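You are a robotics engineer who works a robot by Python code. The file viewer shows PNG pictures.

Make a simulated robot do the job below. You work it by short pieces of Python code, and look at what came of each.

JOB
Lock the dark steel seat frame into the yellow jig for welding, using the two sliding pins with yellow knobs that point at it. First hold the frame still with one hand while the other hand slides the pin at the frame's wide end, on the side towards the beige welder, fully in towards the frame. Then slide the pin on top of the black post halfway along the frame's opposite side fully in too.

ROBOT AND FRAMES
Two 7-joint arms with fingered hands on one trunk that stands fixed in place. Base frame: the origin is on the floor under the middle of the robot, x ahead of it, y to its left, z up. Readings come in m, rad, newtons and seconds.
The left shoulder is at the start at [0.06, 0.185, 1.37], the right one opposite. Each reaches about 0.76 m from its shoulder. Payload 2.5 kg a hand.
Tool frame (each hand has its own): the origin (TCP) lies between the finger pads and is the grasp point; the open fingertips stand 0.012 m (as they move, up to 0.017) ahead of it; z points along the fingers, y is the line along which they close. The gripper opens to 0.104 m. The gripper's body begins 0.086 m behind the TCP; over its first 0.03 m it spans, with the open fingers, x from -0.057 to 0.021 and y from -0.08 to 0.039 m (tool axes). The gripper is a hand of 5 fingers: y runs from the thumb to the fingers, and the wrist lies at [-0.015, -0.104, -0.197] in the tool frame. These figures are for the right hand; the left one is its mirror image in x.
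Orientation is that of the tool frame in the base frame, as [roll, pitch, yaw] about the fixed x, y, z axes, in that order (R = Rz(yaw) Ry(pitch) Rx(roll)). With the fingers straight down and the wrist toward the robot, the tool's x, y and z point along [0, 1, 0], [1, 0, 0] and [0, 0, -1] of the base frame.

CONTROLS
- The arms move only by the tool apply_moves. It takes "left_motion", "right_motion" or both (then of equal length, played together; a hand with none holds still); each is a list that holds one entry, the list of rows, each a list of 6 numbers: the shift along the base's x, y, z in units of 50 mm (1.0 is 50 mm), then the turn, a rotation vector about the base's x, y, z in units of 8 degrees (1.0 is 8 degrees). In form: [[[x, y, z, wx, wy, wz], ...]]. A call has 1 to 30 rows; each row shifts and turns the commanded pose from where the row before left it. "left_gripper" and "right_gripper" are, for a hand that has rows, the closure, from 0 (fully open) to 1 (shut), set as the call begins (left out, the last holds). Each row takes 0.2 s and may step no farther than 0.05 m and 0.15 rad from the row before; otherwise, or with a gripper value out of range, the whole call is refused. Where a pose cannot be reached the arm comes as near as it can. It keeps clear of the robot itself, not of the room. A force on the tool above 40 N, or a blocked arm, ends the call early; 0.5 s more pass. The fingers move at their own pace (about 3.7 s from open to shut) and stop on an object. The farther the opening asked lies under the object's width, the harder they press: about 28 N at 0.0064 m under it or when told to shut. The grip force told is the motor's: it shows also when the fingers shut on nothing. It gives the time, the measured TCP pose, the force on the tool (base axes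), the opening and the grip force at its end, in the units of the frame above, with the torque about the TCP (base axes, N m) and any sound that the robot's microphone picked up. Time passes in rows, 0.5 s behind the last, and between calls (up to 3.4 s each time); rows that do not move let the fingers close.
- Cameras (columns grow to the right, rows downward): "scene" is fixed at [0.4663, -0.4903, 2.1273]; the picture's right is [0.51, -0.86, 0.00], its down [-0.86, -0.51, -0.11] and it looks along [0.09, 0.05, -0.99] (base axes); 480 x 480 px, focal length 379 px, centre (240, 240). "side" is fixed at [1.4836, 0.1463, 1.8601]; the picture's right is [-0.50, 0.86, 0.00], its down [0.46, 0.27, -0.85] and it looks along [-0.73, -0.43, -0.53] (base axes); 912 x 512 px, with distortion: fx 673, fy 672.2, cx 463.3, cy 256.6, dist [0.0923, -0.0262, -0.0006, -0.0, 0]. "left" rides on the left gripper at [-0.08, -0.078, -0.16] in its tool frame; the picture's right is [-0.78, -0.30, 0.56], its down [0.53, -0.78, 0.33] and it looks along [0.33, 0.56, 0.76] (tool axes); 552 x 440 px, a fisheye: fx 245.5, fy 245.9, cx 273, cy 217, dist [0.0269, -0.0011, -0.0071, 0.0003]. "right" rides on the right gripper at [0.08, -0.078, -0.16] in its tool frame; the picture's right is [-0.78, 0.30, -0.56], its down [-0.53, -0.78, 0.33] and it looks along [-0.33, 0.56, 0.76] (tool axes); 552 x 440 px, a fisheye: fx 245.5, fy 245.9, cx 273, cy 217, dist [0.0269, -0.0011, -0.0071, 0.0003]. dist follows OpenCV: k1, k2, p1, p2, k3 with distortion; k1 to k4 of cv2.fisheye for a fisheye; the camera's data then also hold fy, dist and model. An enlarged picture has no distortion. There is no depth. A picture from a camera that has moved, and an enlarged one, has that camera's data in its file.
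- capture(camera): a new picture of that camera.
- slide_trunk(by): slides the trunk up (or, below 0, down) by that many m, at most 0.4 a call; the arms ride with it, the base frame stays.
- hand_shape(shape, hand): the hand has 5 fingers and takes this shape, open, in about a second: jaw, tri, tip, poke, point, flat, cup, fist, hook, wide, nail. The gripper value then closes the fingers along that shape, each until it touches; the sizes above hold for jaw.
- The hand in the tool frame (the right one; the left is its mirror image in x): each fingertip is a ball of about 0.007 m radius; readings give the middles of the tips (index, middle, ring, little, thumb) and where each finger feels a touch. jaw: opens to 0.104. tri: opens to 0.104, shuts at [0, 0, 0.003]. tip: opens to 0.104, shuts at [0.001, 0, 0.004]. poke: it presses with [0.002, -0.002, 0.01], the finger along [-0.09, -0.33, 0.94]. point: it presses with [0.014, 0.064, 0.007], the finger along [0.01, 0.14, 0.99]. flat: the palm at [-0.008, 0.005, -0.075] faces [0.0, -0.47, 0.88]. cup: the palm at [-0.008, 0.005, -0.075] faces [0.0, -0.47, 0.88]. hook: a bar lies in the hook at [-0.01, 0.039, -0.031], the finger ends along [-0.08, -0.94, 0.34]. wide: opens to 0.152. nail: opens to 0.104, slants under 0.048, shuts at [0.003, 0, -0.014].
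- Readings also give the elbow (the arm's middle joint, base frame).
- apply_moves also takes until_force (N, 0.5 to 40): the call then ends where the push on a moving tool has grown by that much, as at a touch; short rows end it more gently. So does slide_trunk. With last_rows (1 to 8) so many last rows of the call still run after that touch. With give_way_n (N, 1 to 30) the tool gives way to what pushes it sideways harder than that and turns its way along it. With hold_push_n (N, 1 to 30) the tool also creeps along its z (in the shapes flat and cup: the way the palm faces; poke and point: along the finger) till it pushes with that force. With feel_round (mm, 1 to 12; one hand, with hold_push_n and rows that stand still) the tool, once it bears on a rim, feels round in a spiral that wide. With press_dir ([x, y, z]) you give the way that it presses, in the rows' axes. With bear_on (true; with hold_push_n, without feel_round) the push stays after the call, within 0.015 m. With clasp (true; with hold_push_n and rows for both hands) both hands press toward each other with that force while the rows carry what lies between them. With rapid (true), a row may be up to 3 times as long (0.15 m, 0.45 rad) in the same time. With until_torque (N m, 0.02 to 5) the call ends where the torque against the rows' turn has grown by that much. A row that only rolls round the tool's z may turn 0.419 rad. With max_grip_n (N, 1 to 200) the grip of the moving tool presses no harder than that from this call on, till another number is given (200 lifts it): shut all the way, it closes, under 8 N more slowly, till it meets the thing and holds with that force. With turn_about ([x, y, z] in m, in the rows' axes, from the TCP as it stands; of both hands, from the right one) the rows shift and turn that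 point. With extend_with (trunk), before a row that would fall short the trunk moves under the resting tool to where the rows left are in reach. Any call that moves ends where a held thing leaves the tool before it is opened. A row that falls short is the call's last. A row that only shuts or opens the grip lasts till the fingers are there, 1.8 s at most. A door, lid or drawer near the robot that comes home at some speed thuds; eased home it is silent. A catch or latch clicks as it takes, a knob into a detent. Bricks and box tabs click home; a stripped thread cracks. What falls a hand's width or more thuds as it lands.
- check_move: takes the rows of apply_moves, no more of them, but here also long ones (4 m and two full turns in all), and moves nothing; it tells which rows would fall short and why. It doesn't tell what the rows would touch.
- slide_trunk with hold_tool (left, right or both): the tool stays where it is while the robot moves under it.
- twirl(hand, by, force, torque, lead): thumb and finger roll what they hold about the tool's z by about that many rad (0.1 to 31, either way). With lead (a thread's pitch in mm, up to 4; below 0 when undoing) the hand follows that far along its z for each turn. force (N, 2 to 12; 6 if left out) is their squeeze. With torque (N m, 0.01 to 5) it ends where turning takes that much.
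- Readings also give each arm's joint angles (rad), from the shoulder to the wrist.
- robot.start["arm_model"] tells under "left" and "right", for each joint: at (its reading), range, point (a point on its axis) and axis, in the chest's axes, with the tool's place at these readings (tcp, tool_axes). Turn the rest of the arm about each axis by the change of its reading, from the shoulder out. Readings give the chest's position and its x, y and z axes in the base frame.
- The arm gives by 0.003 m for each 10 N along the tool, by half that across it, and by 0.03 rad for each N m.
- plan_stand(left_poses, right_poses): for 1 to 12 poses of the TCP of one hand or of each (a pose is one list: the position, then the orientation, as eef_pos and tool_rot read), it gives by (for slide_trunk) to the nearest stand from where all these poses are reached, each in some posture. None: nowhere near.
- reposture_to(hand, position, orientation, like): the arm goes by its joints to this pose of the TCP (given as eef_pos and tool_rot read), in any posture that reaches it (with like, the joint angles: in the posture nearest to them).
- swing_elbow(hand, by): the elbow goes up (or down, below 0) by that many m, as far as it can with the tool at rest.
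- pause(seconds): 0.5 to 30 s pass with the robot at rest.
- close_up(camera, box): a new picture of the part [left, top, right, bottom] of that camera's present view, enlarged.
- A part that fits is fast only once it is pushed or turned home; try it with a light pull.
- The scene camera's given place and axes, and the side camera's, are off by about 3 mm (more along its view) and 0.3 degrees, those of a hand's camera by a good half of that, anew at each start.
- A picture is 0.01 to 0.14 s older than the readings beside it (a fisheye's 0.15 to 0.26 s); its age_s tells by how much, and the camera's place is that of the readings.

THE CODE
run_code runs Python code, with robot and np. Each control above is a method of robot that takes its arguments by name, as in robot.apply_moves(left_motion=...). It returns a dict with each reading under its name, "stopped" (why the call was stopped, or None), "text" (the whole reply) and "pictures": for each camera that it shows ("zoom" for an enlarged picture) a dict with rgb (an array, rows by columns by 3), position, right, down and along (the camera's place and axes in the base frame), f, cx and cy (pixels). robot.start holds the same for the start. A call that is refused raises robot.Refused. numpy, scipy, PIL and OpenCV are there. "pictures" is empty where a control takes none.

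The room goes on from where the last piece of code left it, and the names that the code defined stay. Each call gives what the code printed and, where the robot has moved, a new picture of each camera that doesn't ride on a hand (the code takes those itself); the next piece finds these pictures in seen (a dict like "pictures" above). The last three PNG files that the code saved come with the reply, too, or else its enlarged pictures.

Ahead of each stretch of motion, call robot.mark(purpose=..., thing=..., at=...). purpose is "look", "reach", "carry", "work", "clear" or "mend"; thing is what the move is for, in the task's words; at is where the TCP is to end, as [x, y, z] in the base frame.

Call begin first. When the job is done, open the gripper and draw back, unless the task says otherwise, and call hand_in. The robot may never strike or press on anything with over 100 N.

Request:
begin()

```text
The code runs in /workdir/runs/start0.
time: 0.0
left_eef_pos: [0.5308, -0.0392, 1.3215]
left_tool_rot: [-3.141, 0.001, 1.569]
left_wrist_force: [-0.7, 0.2, -0.3]
left_moment: [0.0, 0.0, -0.01]
left_grip_width: 0.1035
left_finger_force: 0.1
left_shape: jaw
left_fingertips: [[-0.006, 0.0576, 0.0023], [0.0114, 0.0592, 0.0042], [0.0276, 0.0597, -0.0001], [0.043, 0.0575, -0.0177], [0.0009, -0.0593, 0.0021]]
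left_joint angles: [1.539, 0.007, -0.923, 1.299, 0.709, -1.857, 0.925]
left_elbow: [0.3322, 0.1705, 1.3736]
right_eef_pos: [0.3501, -0.379, 1.2745]
right_tool_rot: [-3.141, 0.001, 1.572]
right_wrist_force: [-0.6, -0.1, 0.0]
right_moment: [-0.07, 0.02, -0.02]
right_grip_width: 0.1038
right_finger_force: 0.0
right_shape: jaw
right_fingertips: [[0.0057, 0.0578, 0.0032], [-0.0111, 0.0591, 0.004], [-0.0275, 0.0591, 0.0006], [-0.0422, 0.0572, -0.0189], [-0.0001, -0.0594, 0.0018]]
right_joint angles: [0.122, 1.122, 0.684, 2.107, 1.286, -1.857, 0.236]
right_elbow: [0.0902, -0.4348, 1.2651]
trunk travel left (down, up): [-0.765, 0.175]
chest position: [-0.0002, 0.0002, 1.3694]
chest axes: [[1.0, 0.0, 0.0], [0.0, 1.0, 0.0], [0.0, 0.0, 1.0]]
at 0 s; pictures: scene, side
```

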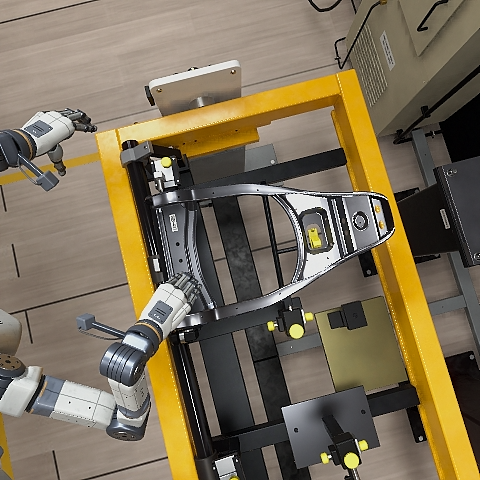

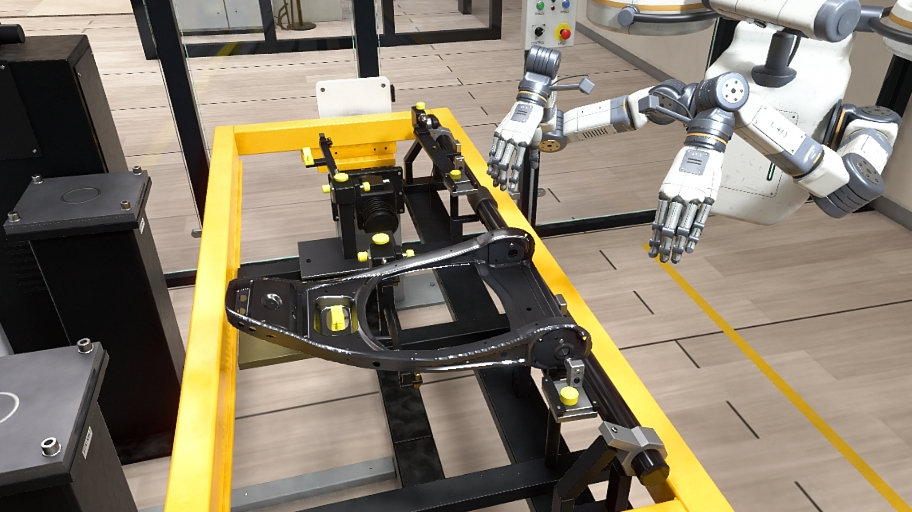

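```python
print(robot.start.keys())
for k,p in robot.start['pictures'].items():
    print(k,{a:b for a,b in p.items() if a!='rgb'})
print(robot.start['arm_model'])
from PIL import Image
def save(p,n): Image.fromarray(p['rgb']).save(n)
z1=robot.close_up(camera='scene',box=[120,130,220,230])
z2=robot.close_up(camera='scene',box=[240,270,340,370])
z3=robot.close_up(camera='side',box=[500,300,640,440])
print(z1['text'], z1['pictures'].keys())
```

```text
dict_keys(['stopped', 'text', 'time', 'left_eef_pos', 'left_tool_rot', 'left_wrist_force', 'left_moment', 'left_grip_width', 'left_finger_force', 'left_shape', 'left_fingertips', 'left_joint angles', 'left_elbow', 'right_eef_pos', 'right_tool_rot', 'right_wrist_force', 'right_moment', 'right_grip_width', 'right_finger_force', 'right_shape', 'right_fingertips', 'right_joint angles', 'right_elbow', 'trunk travel left (down, up)', 'chest position', 'chest axes', 'pictures', 'arm_model'])
scene {'position': array([ 0.4663, -0.4903,  2.1273]), 'right': array([ 0.5089, -0.8608,  0.    ]), 'down': array([-0.8559, -0.506 , -0.1068]), 'along': array([ 0.092 ,  0.0544, -0.9943]), 'f': 378.8, 'cx': 240.0, 'cy': 240.0, 'age_s': 0.084}
right {'position': array([ 0.2723, -0.2987,  1.4331]), 'right': array([ 0.2985, -0.776 ,  0.5556]), 'down': array([-0.7761, -0.5361, -0.3318]), 'along': array([ 0.5554, -0.3322, -0.7624]), 'f': 245.5, 'cx': 273.0, 'cy': 217.0, 'fy': 245.9, 'dist': array([ 0.0269, -0.0011, -0.0071,  0.0003]), 'model': 'fisheye', 'age_s': 0.169}
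left {'position': array([ 0.4523, -0.1193,  1.4807]), 'right': array([-0.2963, -0.7758, -0.5571]), 'down': array([-0.7771,  0.5349, -0.3315]), 'along': array([ 0.5552,  0.3347, -0.7614]), 'f': 245.5, 'cx': 273.0, 'cy': 217.0, 'fy': 245.9, 'dist': array([ 0.0269, -0.0011, -0.0071,  0.0003]), 'model': 'fisheye', 'age_s': 0.202}
side {'position': array([1.4836, 0.1463, 1.8601]), 'right': array([-0.5024,  0.8646,  0.    ]), 'down': array([ 0.4572,  0.2657, -0.8488]), 'along': array([-0.7339, -0.4265, -0.5288]), 'f': 673.0, 'cx': 463.3, 'cy': 256.6, 'fy': 672.2, 'dist': array([ 0.0923, -0.0262, -0.0006, -0.    ,  0.    ]), 'model': 'radial', 'age_s': 0.06}
{'left': {'at': [1.54025, 0.00768, -0.92276, 1.29835, 0.70895, -1.85633, 0.92433], 'range': [[-1.15192, 2.96706], [-0.40143, 2.56563], [-2.56563, 2.56563], [0.03491, 2.51327], [-2.86234, 2.86234], [-2.00713, 2.00713], [-3.00197, 3.00197]], 'point': [[0.06, 0.1262, 0.0], [0.06, 0.185, 0.0], [0.1409, 0.1856, -0.0025], [0.3303, 0.1711, 0.0038], [0.3738, 0.1119, 0.0476], [0.4256, -0.0235, 0.1489], [0.4586, -0.0235, 0.1049]], 'axis': [[0.0, -1.0, 0.0], [0.0306, 0.0, 0.9995], [-0.9995, -0.0078, 0.0306], [-0.0197, -0.6036, -0.797], [-0.2927, 0.7658, -0.5727], [-0.6373, -0.6027, -0.4802], [-0.6016, -0.0004, 0.7988]], 'slides': [False, False, False, False, False, False, False], 'tcp': [0.5299, -0.0385, -0.0484], 'tool_axes': [[-0.0006, 1.0, 0.0], [1.0, 0.0006, -0.0003], [-0.0003, 0.0, -1.0]]}, 'right': {'at': [0.12165, 1.12242, 0.68434, 2.10591, 1.28683, -1.85686, 0.23562], 'range': [[-1.15192, 2.96706], [-0.40143, 2.56563], [-2.56563, 2.56563], [0.03491, 2.51327], [-2.86234, 2.86234], [-2.00713, 2.00713], [-3.00197, 3.00197]], 'point': [[0.06, -0.1262, 0.0], [0.06, -0.185, 0.0], [0.0642, -0.258, -0.0349], [0.0882, -0.4338, -0.103],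 [0.1441, -0.4335, -0.0382], [0.2458, -0.3939, 0.1009], [0.2789, -0.3939, 0.057]], 'axis': [[0.0, -1.0, 0.0], [-0.9926, 0.0, -0.1213], [0.0526, -0.9012, -0.4302], [-0.7122, -0.3358, 0.6164], [0.5753, 0.2239, 0.7867], [0.1866, -0.9724, 0.1403], [0.6017, 0.0002, -0.7987]], 'slides': [False, False, False, False, False, False, False], 'tcp': [0.3502, -0.3788, -0.0964], 'tool_axes': [[-0.0001, 1.0, 0.0002], [1.0, 0.0001, -0.0001], [-0.0001, 0.0002, -1.0]]}}
4.80 times; it has an f, cx and cy of its own dict_keys(['zoom'])
at 0 s; pictures: 002_zoom.png, 003_zoom.png, 004_zoom.png
```

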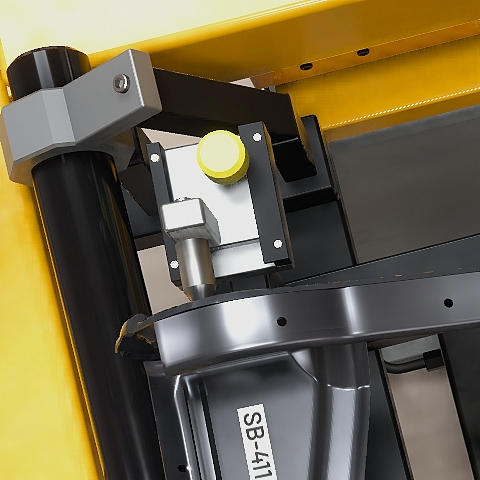

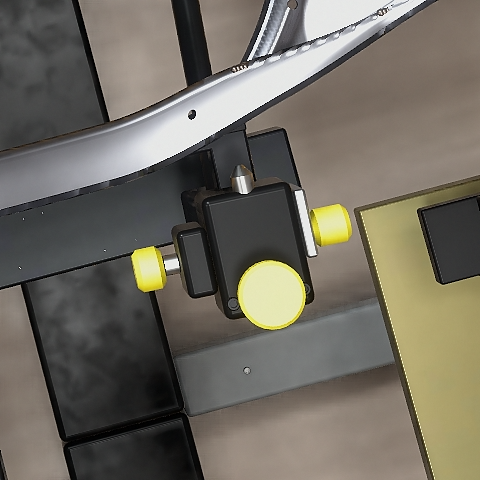

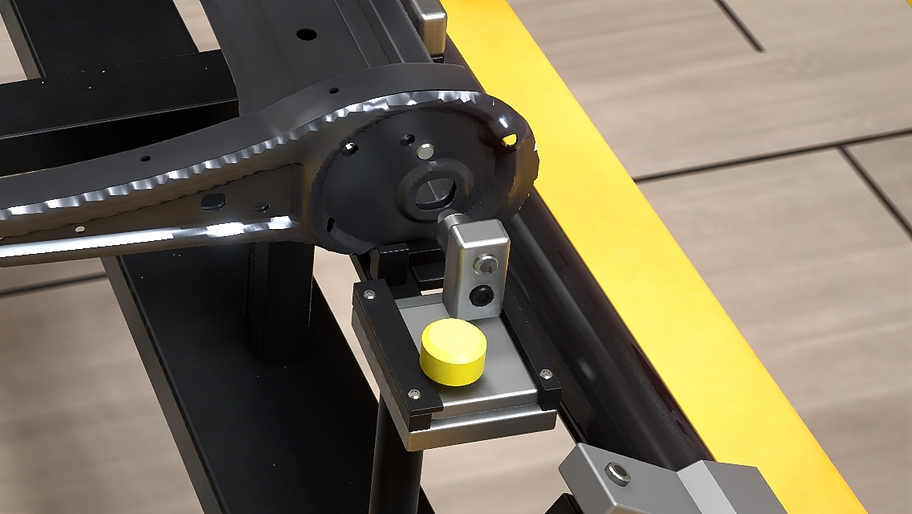

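```python
z4=robot.close_up(camera='side',box=[330,215,440,290])
save(z4['pictures']['zoom'],'a.png')
save(robot.start['pictures']['left'],'b.png')
save(robot.start['pictures']['right'],'c.png')
for z in (z1,z2,z3,z4):
    print({a:b for a,b in z['pictures']['zoom'].items() if a!='rgb'}, z['pictures']['zoom']['rgb'].shape)
```

```text
{'position': array([ 0.4663, -0.4903,  2.1273]), 'right': array([ 0.5089, -0.8608,  0.    ]), 'down': array([-0.8559, -0.506 , -0.1068]), 'along': array([ 0.092 ,  0.0544, -0.9943]), 'f': 1818.4, 'cx': 576.0, 'cy': 528.0, 'age_s': 0.084} (480, 480, 3)
{'position': array([ 0.4663, -0.4903,  2.1273]), 'right': array([ 0.5089, -0.8608,  0.    ]), 'down': array([-0.8559, -0.506 , -0.1068]), 'along': array([ 0.092 ,  0.0544, -0.9943]), 'f': 1818.4, 'cx': 0.0, 'cy': -144.0, 'age_s': 0.084} (480, 480, 3)
{'position': array([1.4836, 0.1463, 1.8601]), 'right': array([-0.5024,  0.8646,  0.    ]), 'down': array([ 0.4572,  0.2657, -0.8488]), 'along': array([-0.7339, -0.4265, -0.5288]), 'f': 2483.4, 'cx': 64.8, 'cy': -159.6, 'age_s': 0.06} (514, 912, 3)
{'position': array([1.4836, 0.1463, 1.8601]), 'right': array([-0.5024,  0.8646,  0.    ]), 'down': array([ 0.4572,  0.2657, -0.8488]), 'along': array([-0.7339, -0.4265, -0.5288]), 'f': 4606.2, 'cx': 990.4, 'cy': 284.9, 'age_s': 0.06} (514, 912, 3)
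at 0 s; pictures: a.png, b.png, c.png
```

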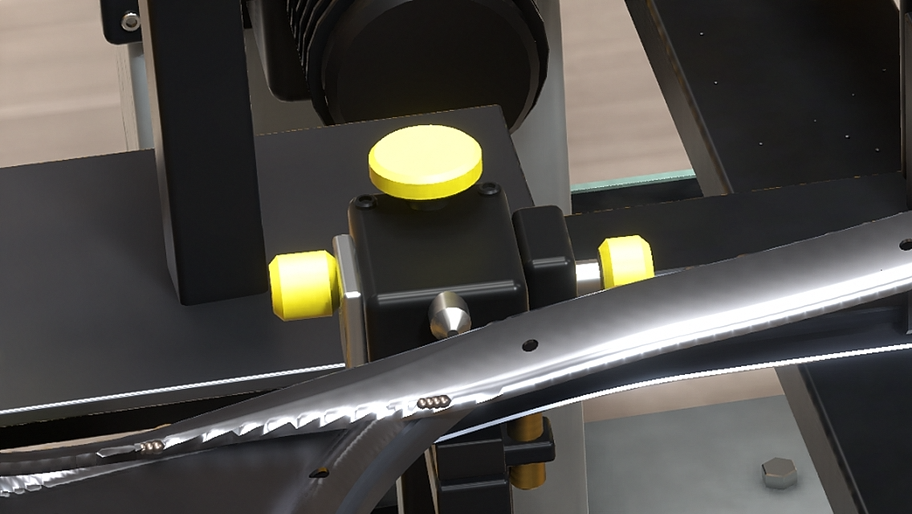

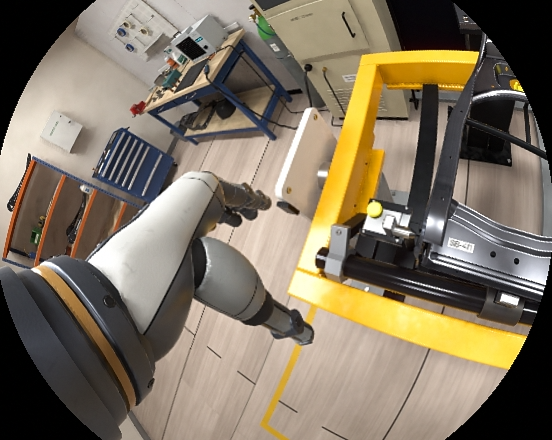

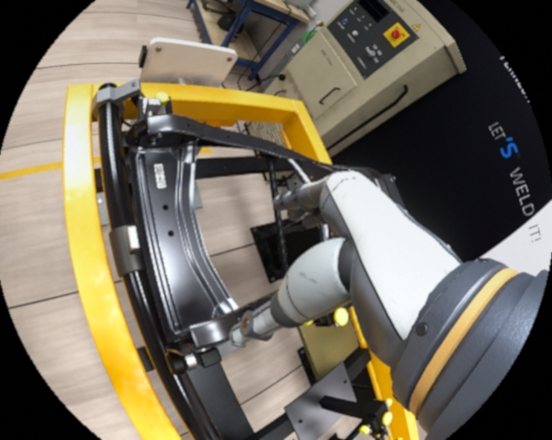

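```python
import cv2
np.set_printoptions(precision=4,suppress=True)
def ray(p,u,v):
    fy=p.get('fy',p['f'])
    if 'dist' in p and p['dist'] is not None:
        K=np.array([[p['f'],0,p['cx']],[0,fy,p['cy']],[0,0,1.]])
        pt=np.array([[[u,v]]],float)
        if p.get('model')=='fisheye':
            x,y=cv2.fisheye.undistortPoints(pt,K,np.array(p['dist'],float))[0,0]
        else:
            x,y=cv2.undistortPoints(pt,K,np.array(p['dist'],float))[0,0]
    else:
        x=(u-p['cx'])/p['f'];y=(v-p['cy'])/fy
    d=x*np.array(p['right'])+y*np.array(p['down'])+np.array(p['along'])
    return np.array(p['position']),d/np.linalg.norm(d)
def tri(*obs):
    A=np.zeros((3,3));b=np.zeros(3);rs=[]
    for p,u,v in obs:
        o,d=ray(p,u,v);M=np.eye(3)-np.outer(d,d);A+=M;b+=M@o;rs.append((o,d))
    X=np.linalg.solve(A,b)
    err=[np.linalg.norm(np.cross(X-o,d)) for o,d in rs]
    return X,np.array(err)
def atz(p,u,v,z):
    o,d=ray(p,u,v);return o+d*(z-o[2])/d[2]
def proj(p,X):
    X=np.atleast_2d(X)-p['position']
    c=np.stack([X@p['right'],X@p['down'],X@p['along']],1)
    fy=p.get('fy',p['f'])
    K=np.array([[p['f'],0,p['cx']],[0,fy,p['cy']],[0,0,1.]])
    if 'dist' in p:
        if p.get('model')=='fisheye':
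            return cv2.fisheye.projectPoints(c[None],np.zeros(3),np.zeros(3),K,np.array(p['dist'],float))[0][0]
        return cv2.projectPoints(c,np.zeros(3),np.zeros(3),K,np.array(p['dist'],float))[0][:,0]
    return np.stack([c[:,0]/c[:,2]*p['f']+p['cx'],c[:,1]/c[:,2]*fy+p['cy']],1)
Z1,Z2,Z3,Z4=[z['pictures']['zoom'] for z in (z1,z2,z3,z4)]
S0=robot.start['pictures']
for n,a,b in [('knob1',(221,153),(453,340)),
 ('screw a (rear, robot side)',(155,158),(546,374)),
 ('screw b (rear, far)',(257,137),(414,394)),
 ('screw c (front far)',(278,244),(370,294)),
 ('pin block top',(184,215),(481,232)),
 ('frame hole1',(282,321),(334,91)),
 ('frame hole2',(449,303),(146,158)),
 ]:
    print(n,*tri((Z1,*a),(Z3,*b)))
for n,a,b in [('knob2',(272,295),(425,152)),
 ('pin2 tip',(241,165),(454,333)),
 ('sideknob far',(331,224),(303,286)),
 ('sideknob near',(149,268),(626,264)),
 ('frame hole',(192,115),(530,345)),
 ('screw',(233,303),(489,188)),
 ('weld',(240,68),(434,402)),
 ]:
    print(n,*tri((Z2,*a),(Z4,*b)))
z5=robot.close_up(camera='scene',box=[130,170,410,350])
z6=robot.close_up(camera='side',box=[420,210,640,380])
z7=robot.close_up(camera='left',box=[330,170,470,280])
Z5,Z6,Z7=[z['pictures']['zoom'] for z in (z5,z6,z7)]
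```

```text
knob1 [ 0.6529 -0.1286  1.0531] [0.0006 0.0006]
screw a (rear, robot side) [ 0.6327 -0.0887  1.0341] [0.0007 0.0007]
screw b (rear, far) [ 0.6762 -0.1365  1.0347] [0.0004 0.0004]
screw c (front far) [ 0.6248 -0.1825  1.0347] [0.0011 0.0011]
pin block top [ 0.6049 -0.1375  1.0787] [0.0015 0.0015]
frame hole1 [ 0.5769 -0.2287  1.1088] [0.0012 0.0012]
frame hole2 [ 0.6387 -0.3001  1.081 ] [0.0014 0.0014]
knob2 [ 0.4257 -0.6901  1.0812] [0.002 0.002]
pin2 tip [ 0.4796 -0.6423  1.0543] [0.0028 0.0028]
sideknob far [ 0.4771 -0.7052  1.0513] [0.0023 0.0023]
sideknob near [ 0.401  -0.6277  1.0432] [0.0021 0.0021]
frame hole [ 0.4903 -0.6027  1.0682] [0.0018 0.0018]
screw [ 0.4097 -0.6766  1.063 ] [0.002 0.002]
weld [ 0.5279 -0.6134  1.0644] [0.002 0.002]
at 0 s; pictures: 006_zoom.png, 007_zoom.png, 008_zoom.png
```

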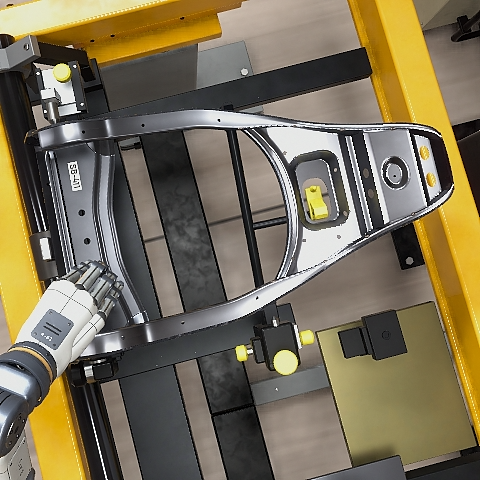

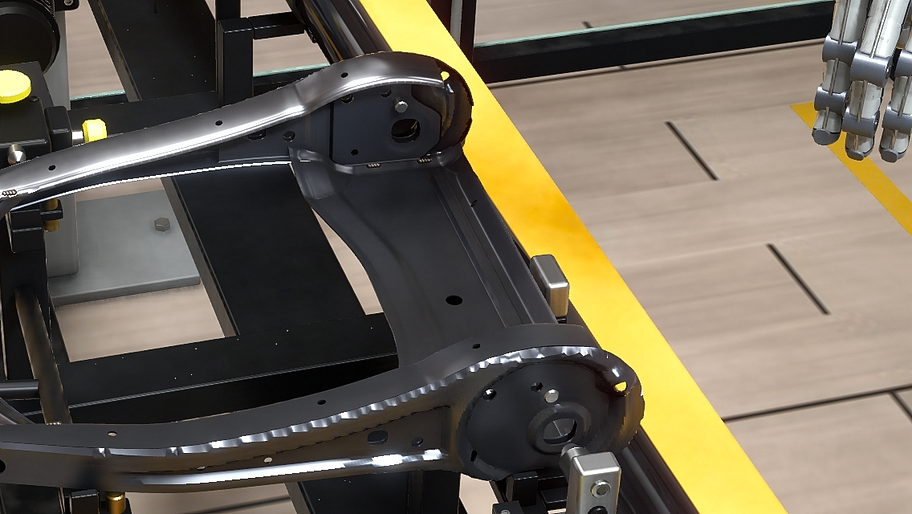

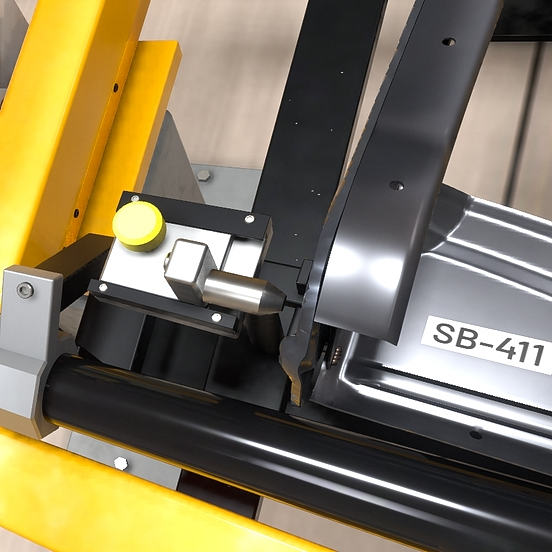

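```python
for n,a,b,c in [('knob1',(221,153),(453,340),(136,222)),
 ('screw a',(155,158),(546,374),(102,287)),
 ('screw b',(257,137),(414,394),(135,199)),
 ('screw c',(278,244),(370,294),(250,218)),
 ('frame hole1',(282,321),(334,91),(397,186)),
 ('frame hole2',(449,303),(146,158),(449,42)),
 ]:
    print(n,*tri((Z1,*a),(Z3,*b),(Z7,*c)))
print('screw d',*tri((Z1,174,265),(Z7,216,317)))
print('pin tip',*tri((Z1,205,303),(Z7,283,300)))
print('hole web',*tri((Z5,87,241),(Z6,454,300)))
print('right hole1',*tri((Z5,122,337),(Z6,345,75)))
print('right hole2',*tri((Z5,184,320),(Z6,219,123)))
za=robot.close_up(camera='scene',box=[140,145,200,205])
zb=robot.close_up(camera='scene',box=[262,285,322,345])
zc=robot.close_up(camera='right',box=[100,90,300,380])
ZA,ZB,ZC=[z['pictures']['zoom'] for z in (za,zb,zc)]
```

```text
knob1 [ 0.6511 -0.1286  1.0509] [0.0024 0.0007 0.0022]
screw a [ 0.6314 -0.0887  1.0326] [0.0018 0.0006 0.0015]
screw b [ 0.6743 -0.1366  1.0323] [0.0025 0.0006 0.0023]
screw c [ 0.6233 -0.1826  1.033 ] [0.0023 0.0009 0.0018]
frame hole1 [ 0.5749 -0.2286  1.1066] [0.0028 0.001  0.0023]
frame hole2 [ 0.6367 -0.2999  1.0779] [0.0034 0.0015 0.0029]
screw d [ 0.5811 -0.1341  1.0285] [0.0012 0.0012]
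pin tip [ 0.5691 -0.1671  1.0415] [0.0015 0.0015]
hole web [ 0.4277 -0.3098  1.0182] [0.0015 0.0015]
right hole1 [ 0.3322 -0.4486  1.1105] [0.0015 0.0015]
right hole2 [ 0.4007 -0.5173  1.0845] [0.0029 0.0029]
at 0 s; pictures: 009_zoom.png, 010_zoom.png, 011_zoom.png
```

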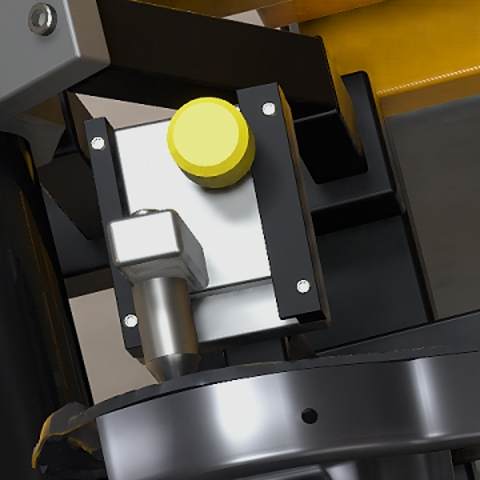

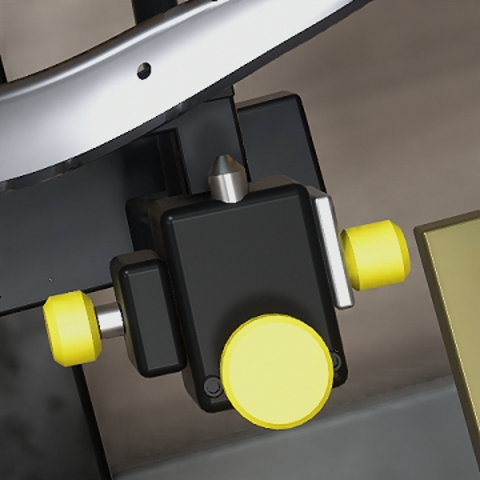

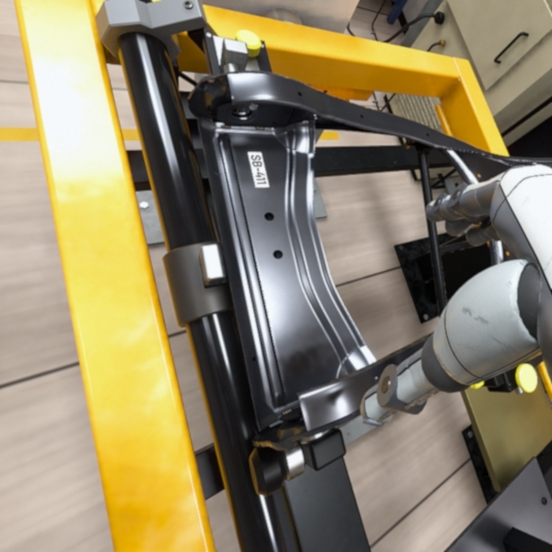

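```python
zd=robot.close_up(camera='side',box=[520,330,740,512])
ze=robot.close_up(camera='scene',box=[85,90,235,240])
zf=robot.close_up(camera='side',box=[380,205,550,300])
ZD,ZE,ZF=[z['pictures']['zoom'] for z in (zd,ze,zf)]
print(ZD['rgb'].shape,ZE['rgb'].shape,ZF['rgb'].shape)
```

```text
(514, 912, 3) (480, 480, 3) (514, 912, 3)
at 0 s; pictures: 012_zoom.png, 013_zoom.png, 014_zoom.png
```

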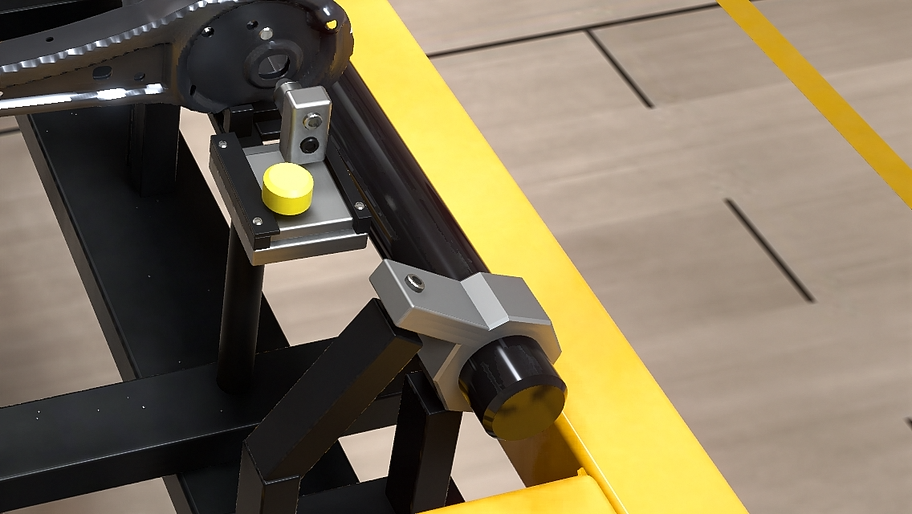

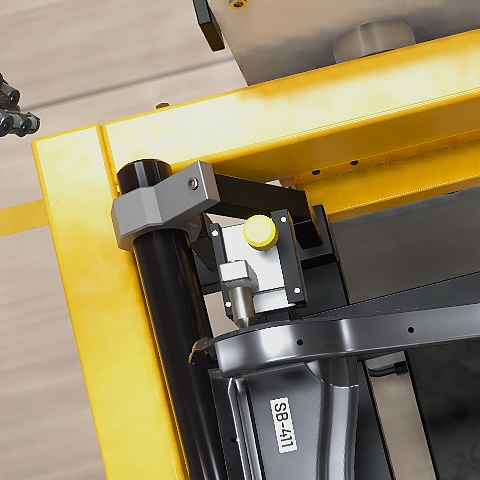

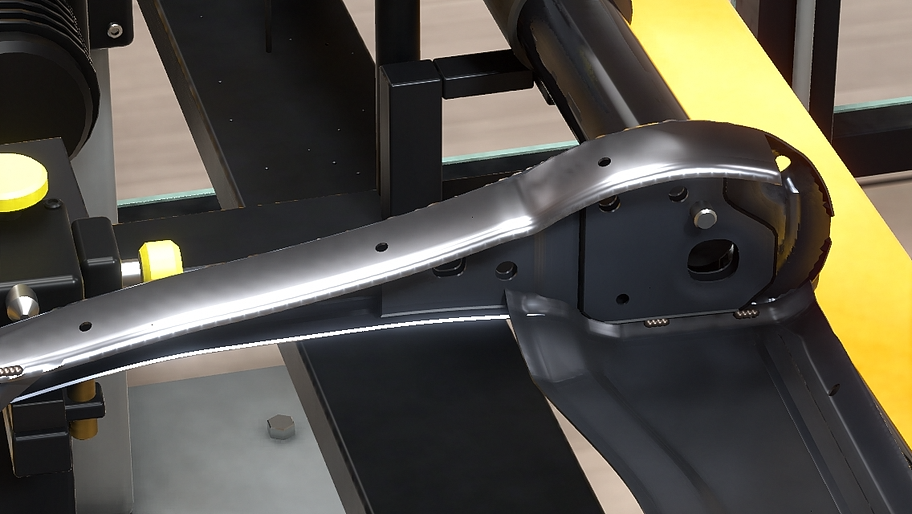

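```python
from scipy.spatial.transform import Rotation as Rot
th=np.radians(42.0)
A_=np.array([np.cos(th),np.sin(th),0]);B_=np.array([np.sin(th),-np.cos(th),0]);U_=np.array([0,0,1.])
K1=np.array([0.6515,-0.1286,1.0515])
def J(X): X=np.array(X);return np.array([(X-K1)@A_,(X-K1)@B_,X[2]])
def W(a,b,z): return np.array([K1[0],K1[1],0])+a*A_+b*B_+z*U_
def show(n,*obs):
    X,e=tri(*obs);print(n,X,'jig',J(X),e);return X
show('clamp screw',(Z1,121,84),(ZD,415,282),(Z7,25,289))
show('clamp corner',(Z1,160,108),(ZD,385,260),(Z7,61,275))
show('screw a',(Z1,155,158),(Z3,546,374),(Z7,102,287))
show('screw b',(Z1,257,137),(Z3,414,394),(Z7,135,199))
show('screw c',(Z1,278,244),(Z3,370,294),(Z7,250,218))
show('block top',(Z1,183,216),(Z3,481,232),(Z7,186,260))
show('knob',(Z1,221,153),(Z3,453,340),(Z7,136,222))
show('hole1',(Z1,282,321),(Z3,334,91),(Z7,397,186))
show('hole2',(Z1,449,303),(Z3,146,158),(Z7,449,42))
show('yellow corner',(ZE,108,180),(ZD,583,472))
show('r hole1',(Z5,122,337),(ZF,604,161))
show('r hole2',(Z5,184,320),(ZF,381,247))
show('r hole3',(Z2,192,115),(ZF,86,326))
show('web hole',(Z5,87,241),(Z6,454,300),(ZC,277,254))
show('knob2',(ZB,277,372),(Z4,425,152),(ZC,526,378))
show('knob2',(ZB,277,372),(Z4,425,152))
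show('tip2',(ZB,225,157),(Z4,454,333))
show('screw2',(ZB,212,386),(Z4,489,188))
show('screw2b',(ZB,333,361),(Z4,365,201))
for n,uv in [('plate front L',(190,294)),('plate front R',(271,276)),('plate rear',(116,131)),('base front',(279,321)),('rail front',(322,312)),('rail rear',(276,83))]:
    print(n,J(atz(ZA,*uv,1.030)))
for uv in [(165,215),(305,185),(200,410),(347,380)]:
    print('blk',J(atz(ZB,*uv,1.063)))
for uv in [(0,108),(0,190),(100,66),(100,150),(200,5),(210,100),(240,85)]:
    print('rail',J(atz(ZB,*uv,1.068)))
for uv in [(215,340),(300,322),(400,309),(478,303),(222,368),(300,358),(400,347),(478,341)]:
    print('lrail',J(atz(ZE,*uv,1.1)))
```

```text
clamp screw [ 0.663  -0.0414  1.0213] jig [ 0.0669 -0.0571  1.0213] [0.0017 0.0008 0.0016]
clamp corner [ 0.6591 -0.067   1.0217] jig [ 0.0469 -0.0407  1.0217] [0.0059 0.0061 0.0029]
screw a [ 0.6314 -0.0887  1.0326] jig [ 0.0118 -0.0431  1.0326] [0.0018 0.0006 0.0015]
screw b [ 0.6743 -0.1366  1.0323] jig [0.0116 0.0212 1.0323] [0.0025 0.0006 0.0023]
screw c [ 0.6233 -0.1826  1.033 ] jig [-0.0571  0.0213  1.033 ] [0.0023 0.0009 0.0018]
block top [ 0.6031 -0.1376  1.077 ] jig [-0.042  -0.0257  1.077 ] [0.002  0.001  0.0014]
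knob [ 0.6511 -0.1286  1.0509] jig [-0.0003 -0.0003  1.0509] [0.0024 0.0007 0.0022]
hole1 [ 0.5749 -0.2286  1.1066] jig [-0.1238  0.0231  1.1066] [0.0028 0.001  0.0023]
hole2 [ 0.6367 -0.2999  1.0779] jig [-0.1257  0.1174  1.0779] [0.0034 0.0015 0.0029]
yellow corner [0.6456 0.0768 0.9103] jig [ 0.1331 -0.1567  0.9103] [0.0052 0.0052]
r hole1 [ 0.3324 -0.4489  1.111 ] jig [-0.4515  0.0245  1.111 ] [0.0011 0.0011]
r hole2 [ 0.4008 -0.5174  1.0845] jig [-0.4465  0.1212  1.0845] [0.0027 0.0027]
r hole3 [ 0.4902 -0.6026  1.0682] jig [-0.437   0.2443  1.0682] [0.0019 0.0019]
web hole [ 0.4246 -0.3101  1.0147] jig [-0.29   -0.0169  1.0147] [0.0037 0.0015 0.0028]
knob2 [ 0.4222 -0.6913  1.0747] jig [-0.5469  0.2648  1.0747] [0.0045 0.0037 0.0046]
knob2 [ 0.4256 -0.6901  1.0811] jig [-0.5436  0.2661  1.0811] [0.0019 0.0019]
tip2 [ 0.479  -0.6426  1.0538] jig [-0.4722  0.2666  1.0538] [0.0027 0.0027]
screw2 [ 0.4094 -0.6767  1.0627] jig [-0.5467  0.2454  1.0627] [0.002 0.002]
screw2b [ 0.4377 -0.7081  1.063 ] jig [-0.5466  0.2876  1.063 ] [0.0023 0.0023]
plate front L [-0.0493 -0.0189  1.03  ]
plate front R [-0.0485  0.0118  1.03  ]
plate rear [ 0.0173 -0.0349  1.03  ]
base front [-0.0658  0.0116  1.03  ]
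rail front [-0.0656  0.0278  1.03  ]
rail rear [0.0237 0.0268 1.03  ]
blk [-0.4871  0.2436  1.063 ]
blk [-0.4866  0.2933  1.063 ]
blk [-0.5541  0.2415  1.063 ]
blk [-0.5542  0.2933  1.063 ]
rail [-0.4396  0.1948  1.068 ]
rail [-0.467   0.1891  1.068 ]
rail [-0.4324  0.2317  1.068 ]
rail [-0.4605  0.2258  1.068 ]
rail [-0.4187  0.2701  1.068 ]
rail [-0.4513  0.2666  1.068 ]
rail [-0.4483  0.2779  1.068 ]
lrail [-0.1043 -0.047   1.1   ]
lrail [-0.1033  0.0278  1.1   ]
lrail [-0.1091  0.1147  1.1   ]
lrail [-0.1172  0.1819  1.1   ]
lrail [-0.1297 -0.0453  1.1   ]
lrail [-0.1344  0.0221  1.1   ]
lrail [-0.1419  0.1084  1.1   ]
lrail [-0.1501  0.1753  1.1   ]
at 0 s; pictures: none, as the robot has not moved
```

```python
def circ(c,r,n=60,ax=(A_,B_)):
    t=np.linspace(0,2*np.pi,n);return np.array(c)+r*np.outer(np.cos(t),ax[0])+r*np.outer(np.sin(t),ax[1])
def draw(p,curves,box,s=4):
    im=p['rgb'][box[1]:box[3],box[0]:box[2]].copy()
    im=cv2.resize(im,None,fx=s,fy=s,interpolation=cv2.INTER_CUBIC)
    for c in curves:
        uv=(proj(p,c)-np.array(box[:2])+0.5)*s
        cv2.polylines(im,[uv.astype(np.int32)],False,(255,0,0),1)
    return im
k=tri((Z1,221,153),(Z3,453,340))[0]
i1=draw(Z3,[circ(k,0.013),circ(k-[0,0,0.003],0.016),circ(k-[0,0,0.016],0.016)],[340,260,580,460],3)
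k2=atz(Z4,425,152,1.0795)
i2=draw(Z4,[circ(k2,0.0175),circ(k2-[0,0,0.009],0.0195)],[305,100,545,300],3)
Image.fromarray(np.hstack([i1,i2])).save('a.png')
def ata(p,u,v,a):
    o,d=ray(p,u,v);return o+d*(a-(o-K1)@A_)/(d@A_)
print('hole',J(ata(Z3,436,193,-0.100)),'pin rear',J(ata(Z3,486,265,-0.029)))
print('plate rear top',J(ata(Z3,490,399,0.018)),'bottom',J(ata(Z3,490,409,0.018)))
show('post by right rail',(Z5,105,368),(ZF,410,72))
def Rtool(psi,tilt):
    # psi: heading of the tool's y from jig b towards jig a; tilt: fingers lean forward
    h=np.cos(np.radians(psi))*B_+np.sin(np.radians(psi))*A_;t=np.radians(tilt)
    z=-U_*np.cos(t)+h*np.sin(t);y=h*np.cos(t)+U_*np.sin(t)
    return Rot.from_matrix(np.stack([np.cross(y,z),y,z],1))
def pose(p,R): return [float(x) for x in list(p)+list(R.as_euler('xyz'))]
for psi,tilt in [(20,22),(20,25),(20,30),(25,25),(25,30),(15,30)]:
    R=Rtool(psi,tilt);p=W(0.04,0,1.043)
    w=p+R.apply([0.015,-0.104,-0.197])
    r=robot.plan_stand(left_poses=[pose(p,R),pose(W(-0.01,0,1.043),R)],right_poses=[pose(W(-0.448,0.09,1.078),Rtool(90,0)),pose(W(-0.585,0.266,1.077),Rtool(0,15))])
    print(psi,tilt,w,np.linalg.norm(w[:2]-[0.06,0.185]),r['text'])
```

```text
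hole [-0.1    -0.0263  1.0538] pin rear [-0.029  -0.0254  1.0682]
plate rear top [ 0.018  -0.0139  1.029 ] bottom [ 0.018  -0.0145  1.0225]
post by right rail [ 0.315  -0.4936  1.1416] jig [-0.4943  0.0461  1.1416] [0.0499 0.0499]
20 22 [ 0.538  -0.0087  1.1867] 0.5157168033225827 by: None
20 25 [ 0.5315 -0.0053  1.1776] 0.5084693277694957 by: None
20 30 [ 0.5218 -0.0001  1.1616] 0.49747695251380075 by: -0.2
25 25 [ 0.5237 -0.0187  1.1776] 0.506444019083258 by: None
25 30 [ 0.5135 -0.0143  1.1616] 0.4953900591202979 by: -0.2
15 30 [0.5313 0.0134 1.1616] 0.5015051402491216 by: -0.2
at 0 s; pictures: scene, side, a.png
```

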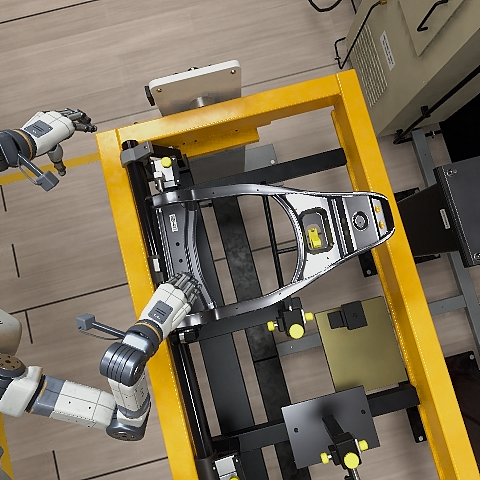

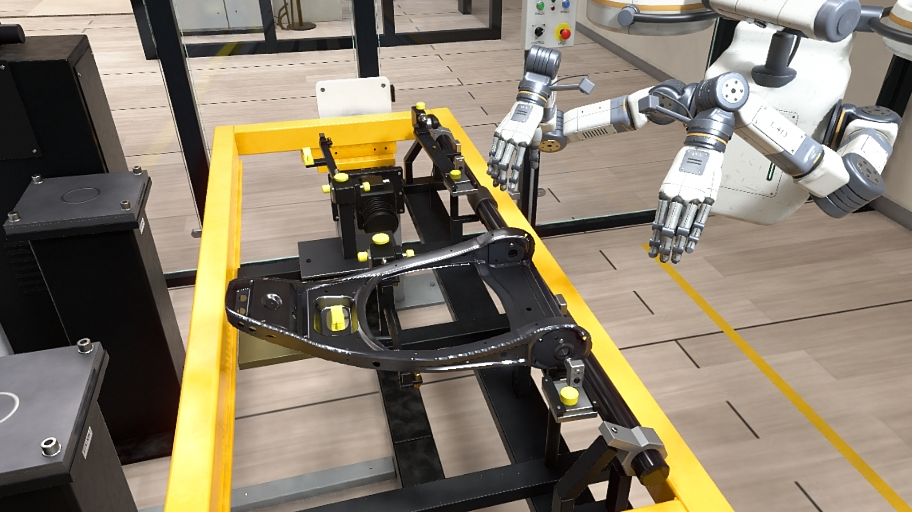

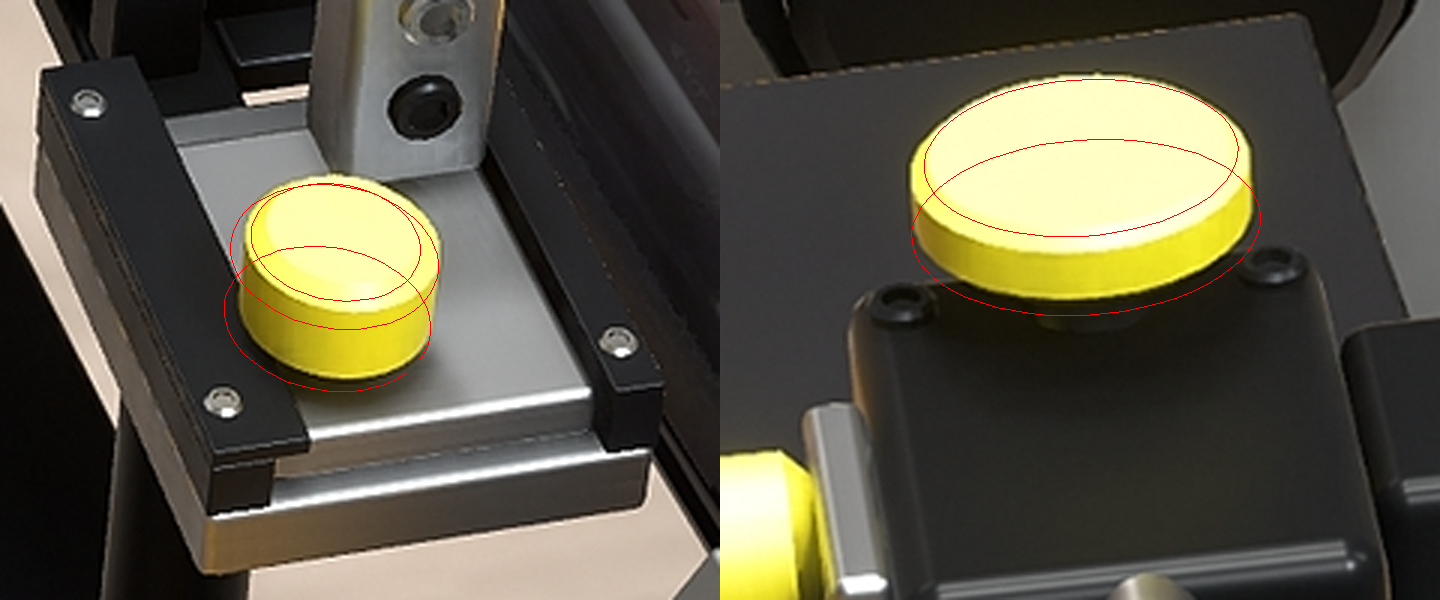

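```python
def cur(r,h): return np.array(r[h+'_eef_pos']),Rot.from_euler('xyz',r[h+'_tool_rot'])
def ease(n):
    t=np.linspace(0,1,n+1);return (1-np.cos(np.pi*t))/2
def rows_from(ps,Rs):
    out=[]
    for i in range(1,len(ps)):
        out.append([float(x) for x in list((ps[i]-ps[i-1])/0.05)+list((Rs[i]*Rs[i-1].inv()).as_rotvec()/np.radians(8))])
    return out
def line(p0,R0,p1,R1,n):
    s=ease(n);rv=(R1*R0.inv()).as_rotvec()
    return rows_from([p0+(p1-p0)*k for k in s],[Rot.from_rotvec(rv*k)*R0 for k in s])
def brief(r):
    print('t',r['time'],'stopped',r['stopped'])
    for h in('left','right'):
        if h+'_eef_pos' not in r: continue
        F=np.array(r[h+'_wrist_force'])
        print(h,'jig',J(r[h+'_eef_pos']),'F(a,b,z)',np.array([F@A_,F@B_,F[2]]).round(1),'w',r[h+'_grip_width'],'gf',r[h+'_finger_force'])
last=robot.start
RL=Rtool(20,31);RR=Rtool(88,0)
pl,Rl=cur(last,'left');pr,Rr=cur(last,'right')
for b0 in (0.09,0.06):
    L=line(pl,Rl,W(0.037,0,1.283),RL,12);Rm=line(pr,Rr,W(-0.448,b0,1.273),RR,12)
    print(robot.check_move(left_motion=[L+line(W(0.037,0,1.283),RL,W(0.037,0,1.243),RL,3)],right_motion=[Rm+[[0]*6]*3])['text'])
print(J(atz(Z5,145,318,1.09)),J(atz(Z5,150,342,1.09)))
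zg=robot.close_up(camera='scene',box=[180,285,260,365]);ZG=zg['pictures']['zoom']
zh=robot.close_up(camera='right',box=[160,300,260,390]);ZH=zh['pictures']['zoom']
```

```text
every row is in reach
left fingertips at the last pose, as now bent (base frame): [[0.721, -0.132, 1.27], [0.73, -0.118, 1.27], [0.737, -0.102, 1.274], [0.733, -0.083, 1.288], [0.634, -0.08, 1.211]]
right fingertips at the last pose, as now bent (base frame): [[0.42, -0.453, 1.269], [0.431, -0.465, 1.268], [0.442, -0.478, 1.272], [0.45, -0.491, 1.291], [0.334, -0.533, 1.27]]
every row is in reach
left fingertips at the last pose, as now bent (base frame): [[0.721, -0.132, 1.27], [0.73, -0.118, 1.27], [0.737, -0.102, 1.274], [0.733, -0.083, 1.288], [0.634, -0.08, 1.211]]
right fingertips at the last pose, as now bent (base frame): [[0.399, -0.431, 1.269], [0.411, -0.443, 1.268], [0.422, -0.456, 1.272], [0.43, -0.469, 1.291], [0.313, -0.511, 1.27]]
[-0.4314  0.0643  1.09  ] [-0.4695  0.0649  1.09  ]
at 0 s; pictures: scene, side, 024_zoom.png, 025_zoom.png
```

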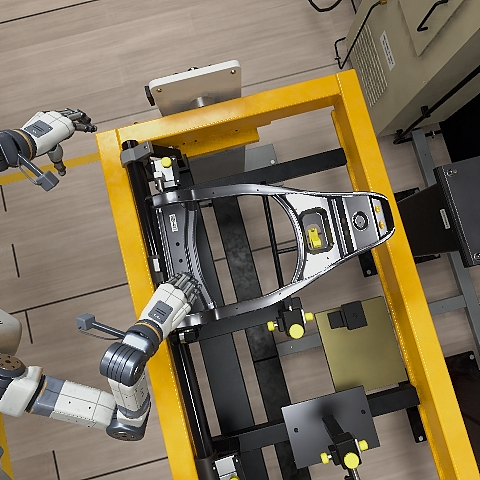

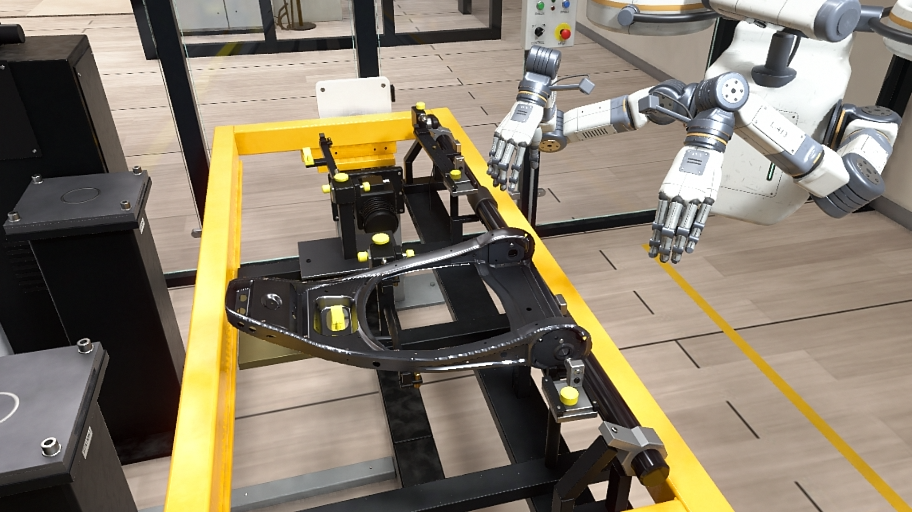

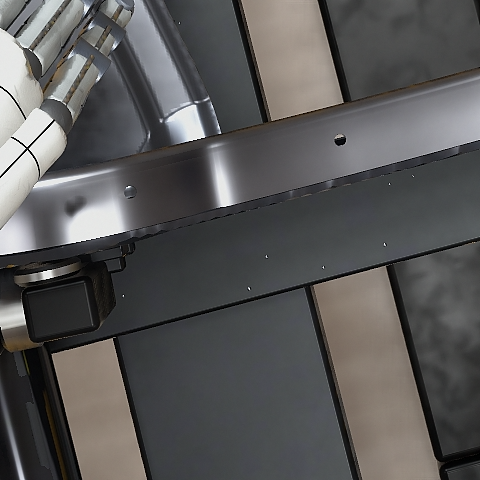

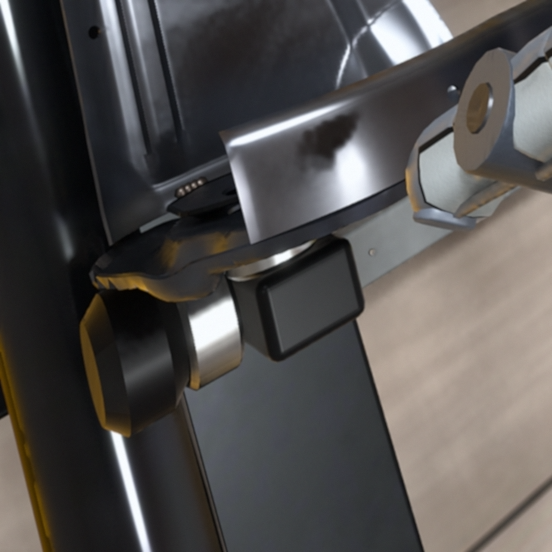

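```python
for uv in [(272,123),(291,199),(360,100),(378,175)]: print(J(atz(ZG,*uv,1.085)))
PR=W(-0.448,0.092,1.273);PL=W(0.037,0,1.283)
robot.mark(purpose='reach',thing='seat frame (right hand) and the wide-end pin knob (left hand)',at=[float(x) for x in W(-0.448,0.092,1.073)])
last=robot.apply_moves(left_motion=[line(pl,Rl,PL,RL,14)],right_motion=[line(pr,Rr,PR,RR,14)],left_gripper=0.97,right_gripper=0.3)
brief(last);print(last['text'])
cl=robot.capture(camera='left')['pictures']['left'];cr=robot.capture(camera='right')['pictures']['right']
Image.fromarray(np.hstack([cl['rgb'],cr['rgb']])).save('a.png')
```

```text
[-0.4374  0.0926  1.085 ]
[-0.4723  0.0944  1.085 ]
[-0.4352  0.1337  1.085 ]
[-0.4696  0.135   1.085 ]
t 3.3 stopped None
left jig [ 0.0354 -0.0007  1.2835] F(a,b,z) [-0.2  1.1 -0.4] w 0.013 gf 0.0
right jig [-0.4471  0.0918  1.2717] F(a,b,z) [0.  0.4 0.9] w 0.0721 gf 0.0
time: 3.3
left_eef_pos: [0.6774, -0.1044, 1.2835]
left_tool_rot: [2.601, -0.002, 1.087]
left_wrist_force: [0.6, -1.0, -0.4]
left_moment: [0.01, -0.02, 0.0]
left_grip_width: 0.013
left_finger_force: 0.0
left_shape: jaw
left_fingertips: [[-0.0064, 0.0088, 0.005], [0.011, 0.011, 0.0035], [0.0271, 0.0124, -0.0003], [0.0431, 0.0429, -0.0125], [0.0002, -0.0176, 0.003]]
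left_joint angles: [1.419, 0.003, -1.086, 0.909, 0.686, -0.73, 0.475]
left_elbow: [0.3266, 0.17, 1.3387]
right_eef_pos: [0.3807, -0.496, 1.2717]
right_tool_rot: [3.137, -0.003, 2.264]
right_wrist_force: [0.3, -0.3, 0.9]
right_moment: [0.0, -0.01, 0.03]
right_grip_width: 0.0721
right_finger_force: 0.0
right_shape: jaw
right_fingertips: [[0.0061, 0.0425, 0.0038], [-0.0108, 0.0421, 0.0036], [-0.0276, 0.0443, 0.0006], [-0.0438, 0.0449, -0.0137], [0.0002, -0.0437, 0.0026]]
right_joint angles: [-0.077, 1.78, 0.143, 1.098, 2.314, -1.436, -1.126]
right_elbow: [0.0825, -0.4497, 1.4262]
left joints allow a turn about the tool's z of: [0.175, -1.047]
right joints allow a turn about the tool's z of: [0.0, -0.524]
trunk travel left (down, up): [-0.765, 0.175]
chest position: [-0.0004, 0.0009, 1.3686]
chest axes: [[1.0, 0.0, 0.0], [0.0, 1.0, -0.0001], [0.0, 0.0001, 1.0]]
at 4 s; pictures: scene, side, a.png
```

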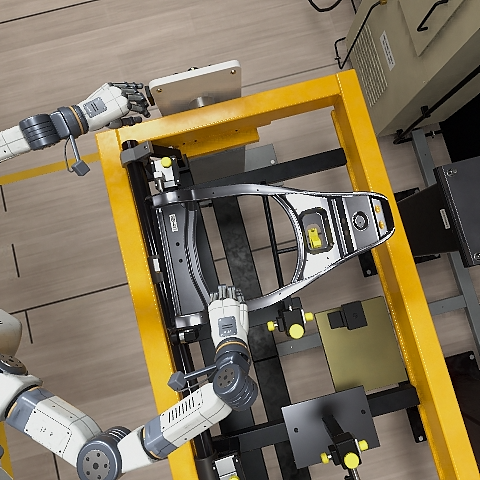

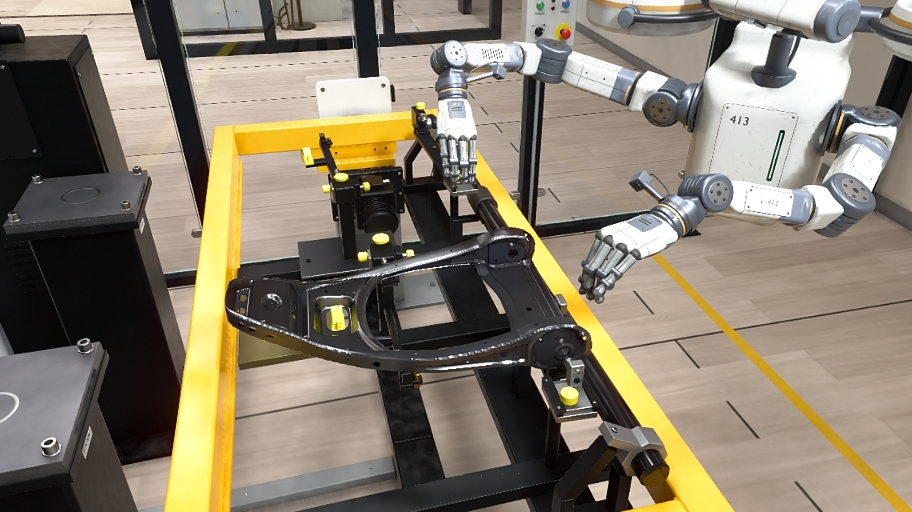

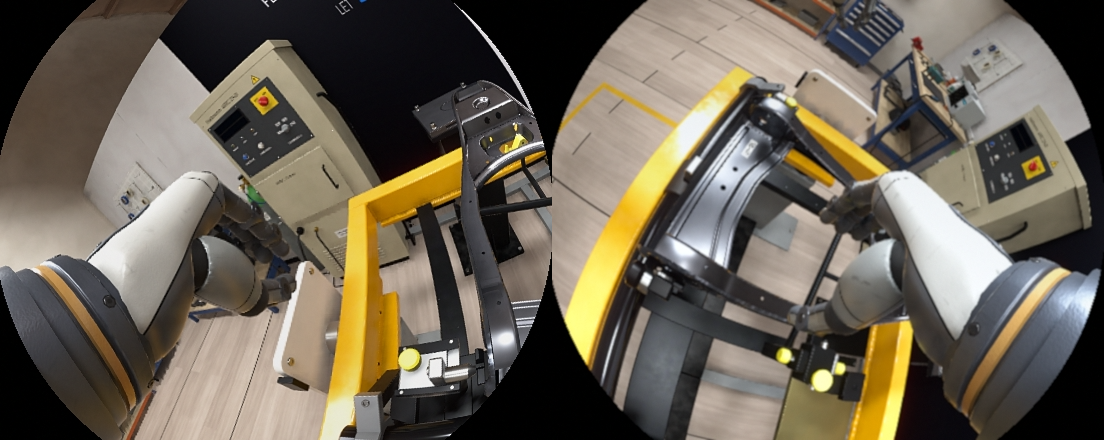

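```python
L1=robot.close_up(camera='left',box=[385,320,505,420])['pictures']['zoom']
R1=robot.close_up(camera='right',box=[110,220,250,350])['pictures']['zoom']
R2=robot.close_up(camera='right',box=[215,315,315,405])['pictures']['zoom']
print(L1['rgb'].shape,R1['rgb'].shape,R2['rgb'].shape)
```

```text
(552, 552, 3) (552, 552, 3) (552, 552, 3)
at 4 s; pictures: 031_zoom.png, 032_zoom.png, 033_zoom.png
```

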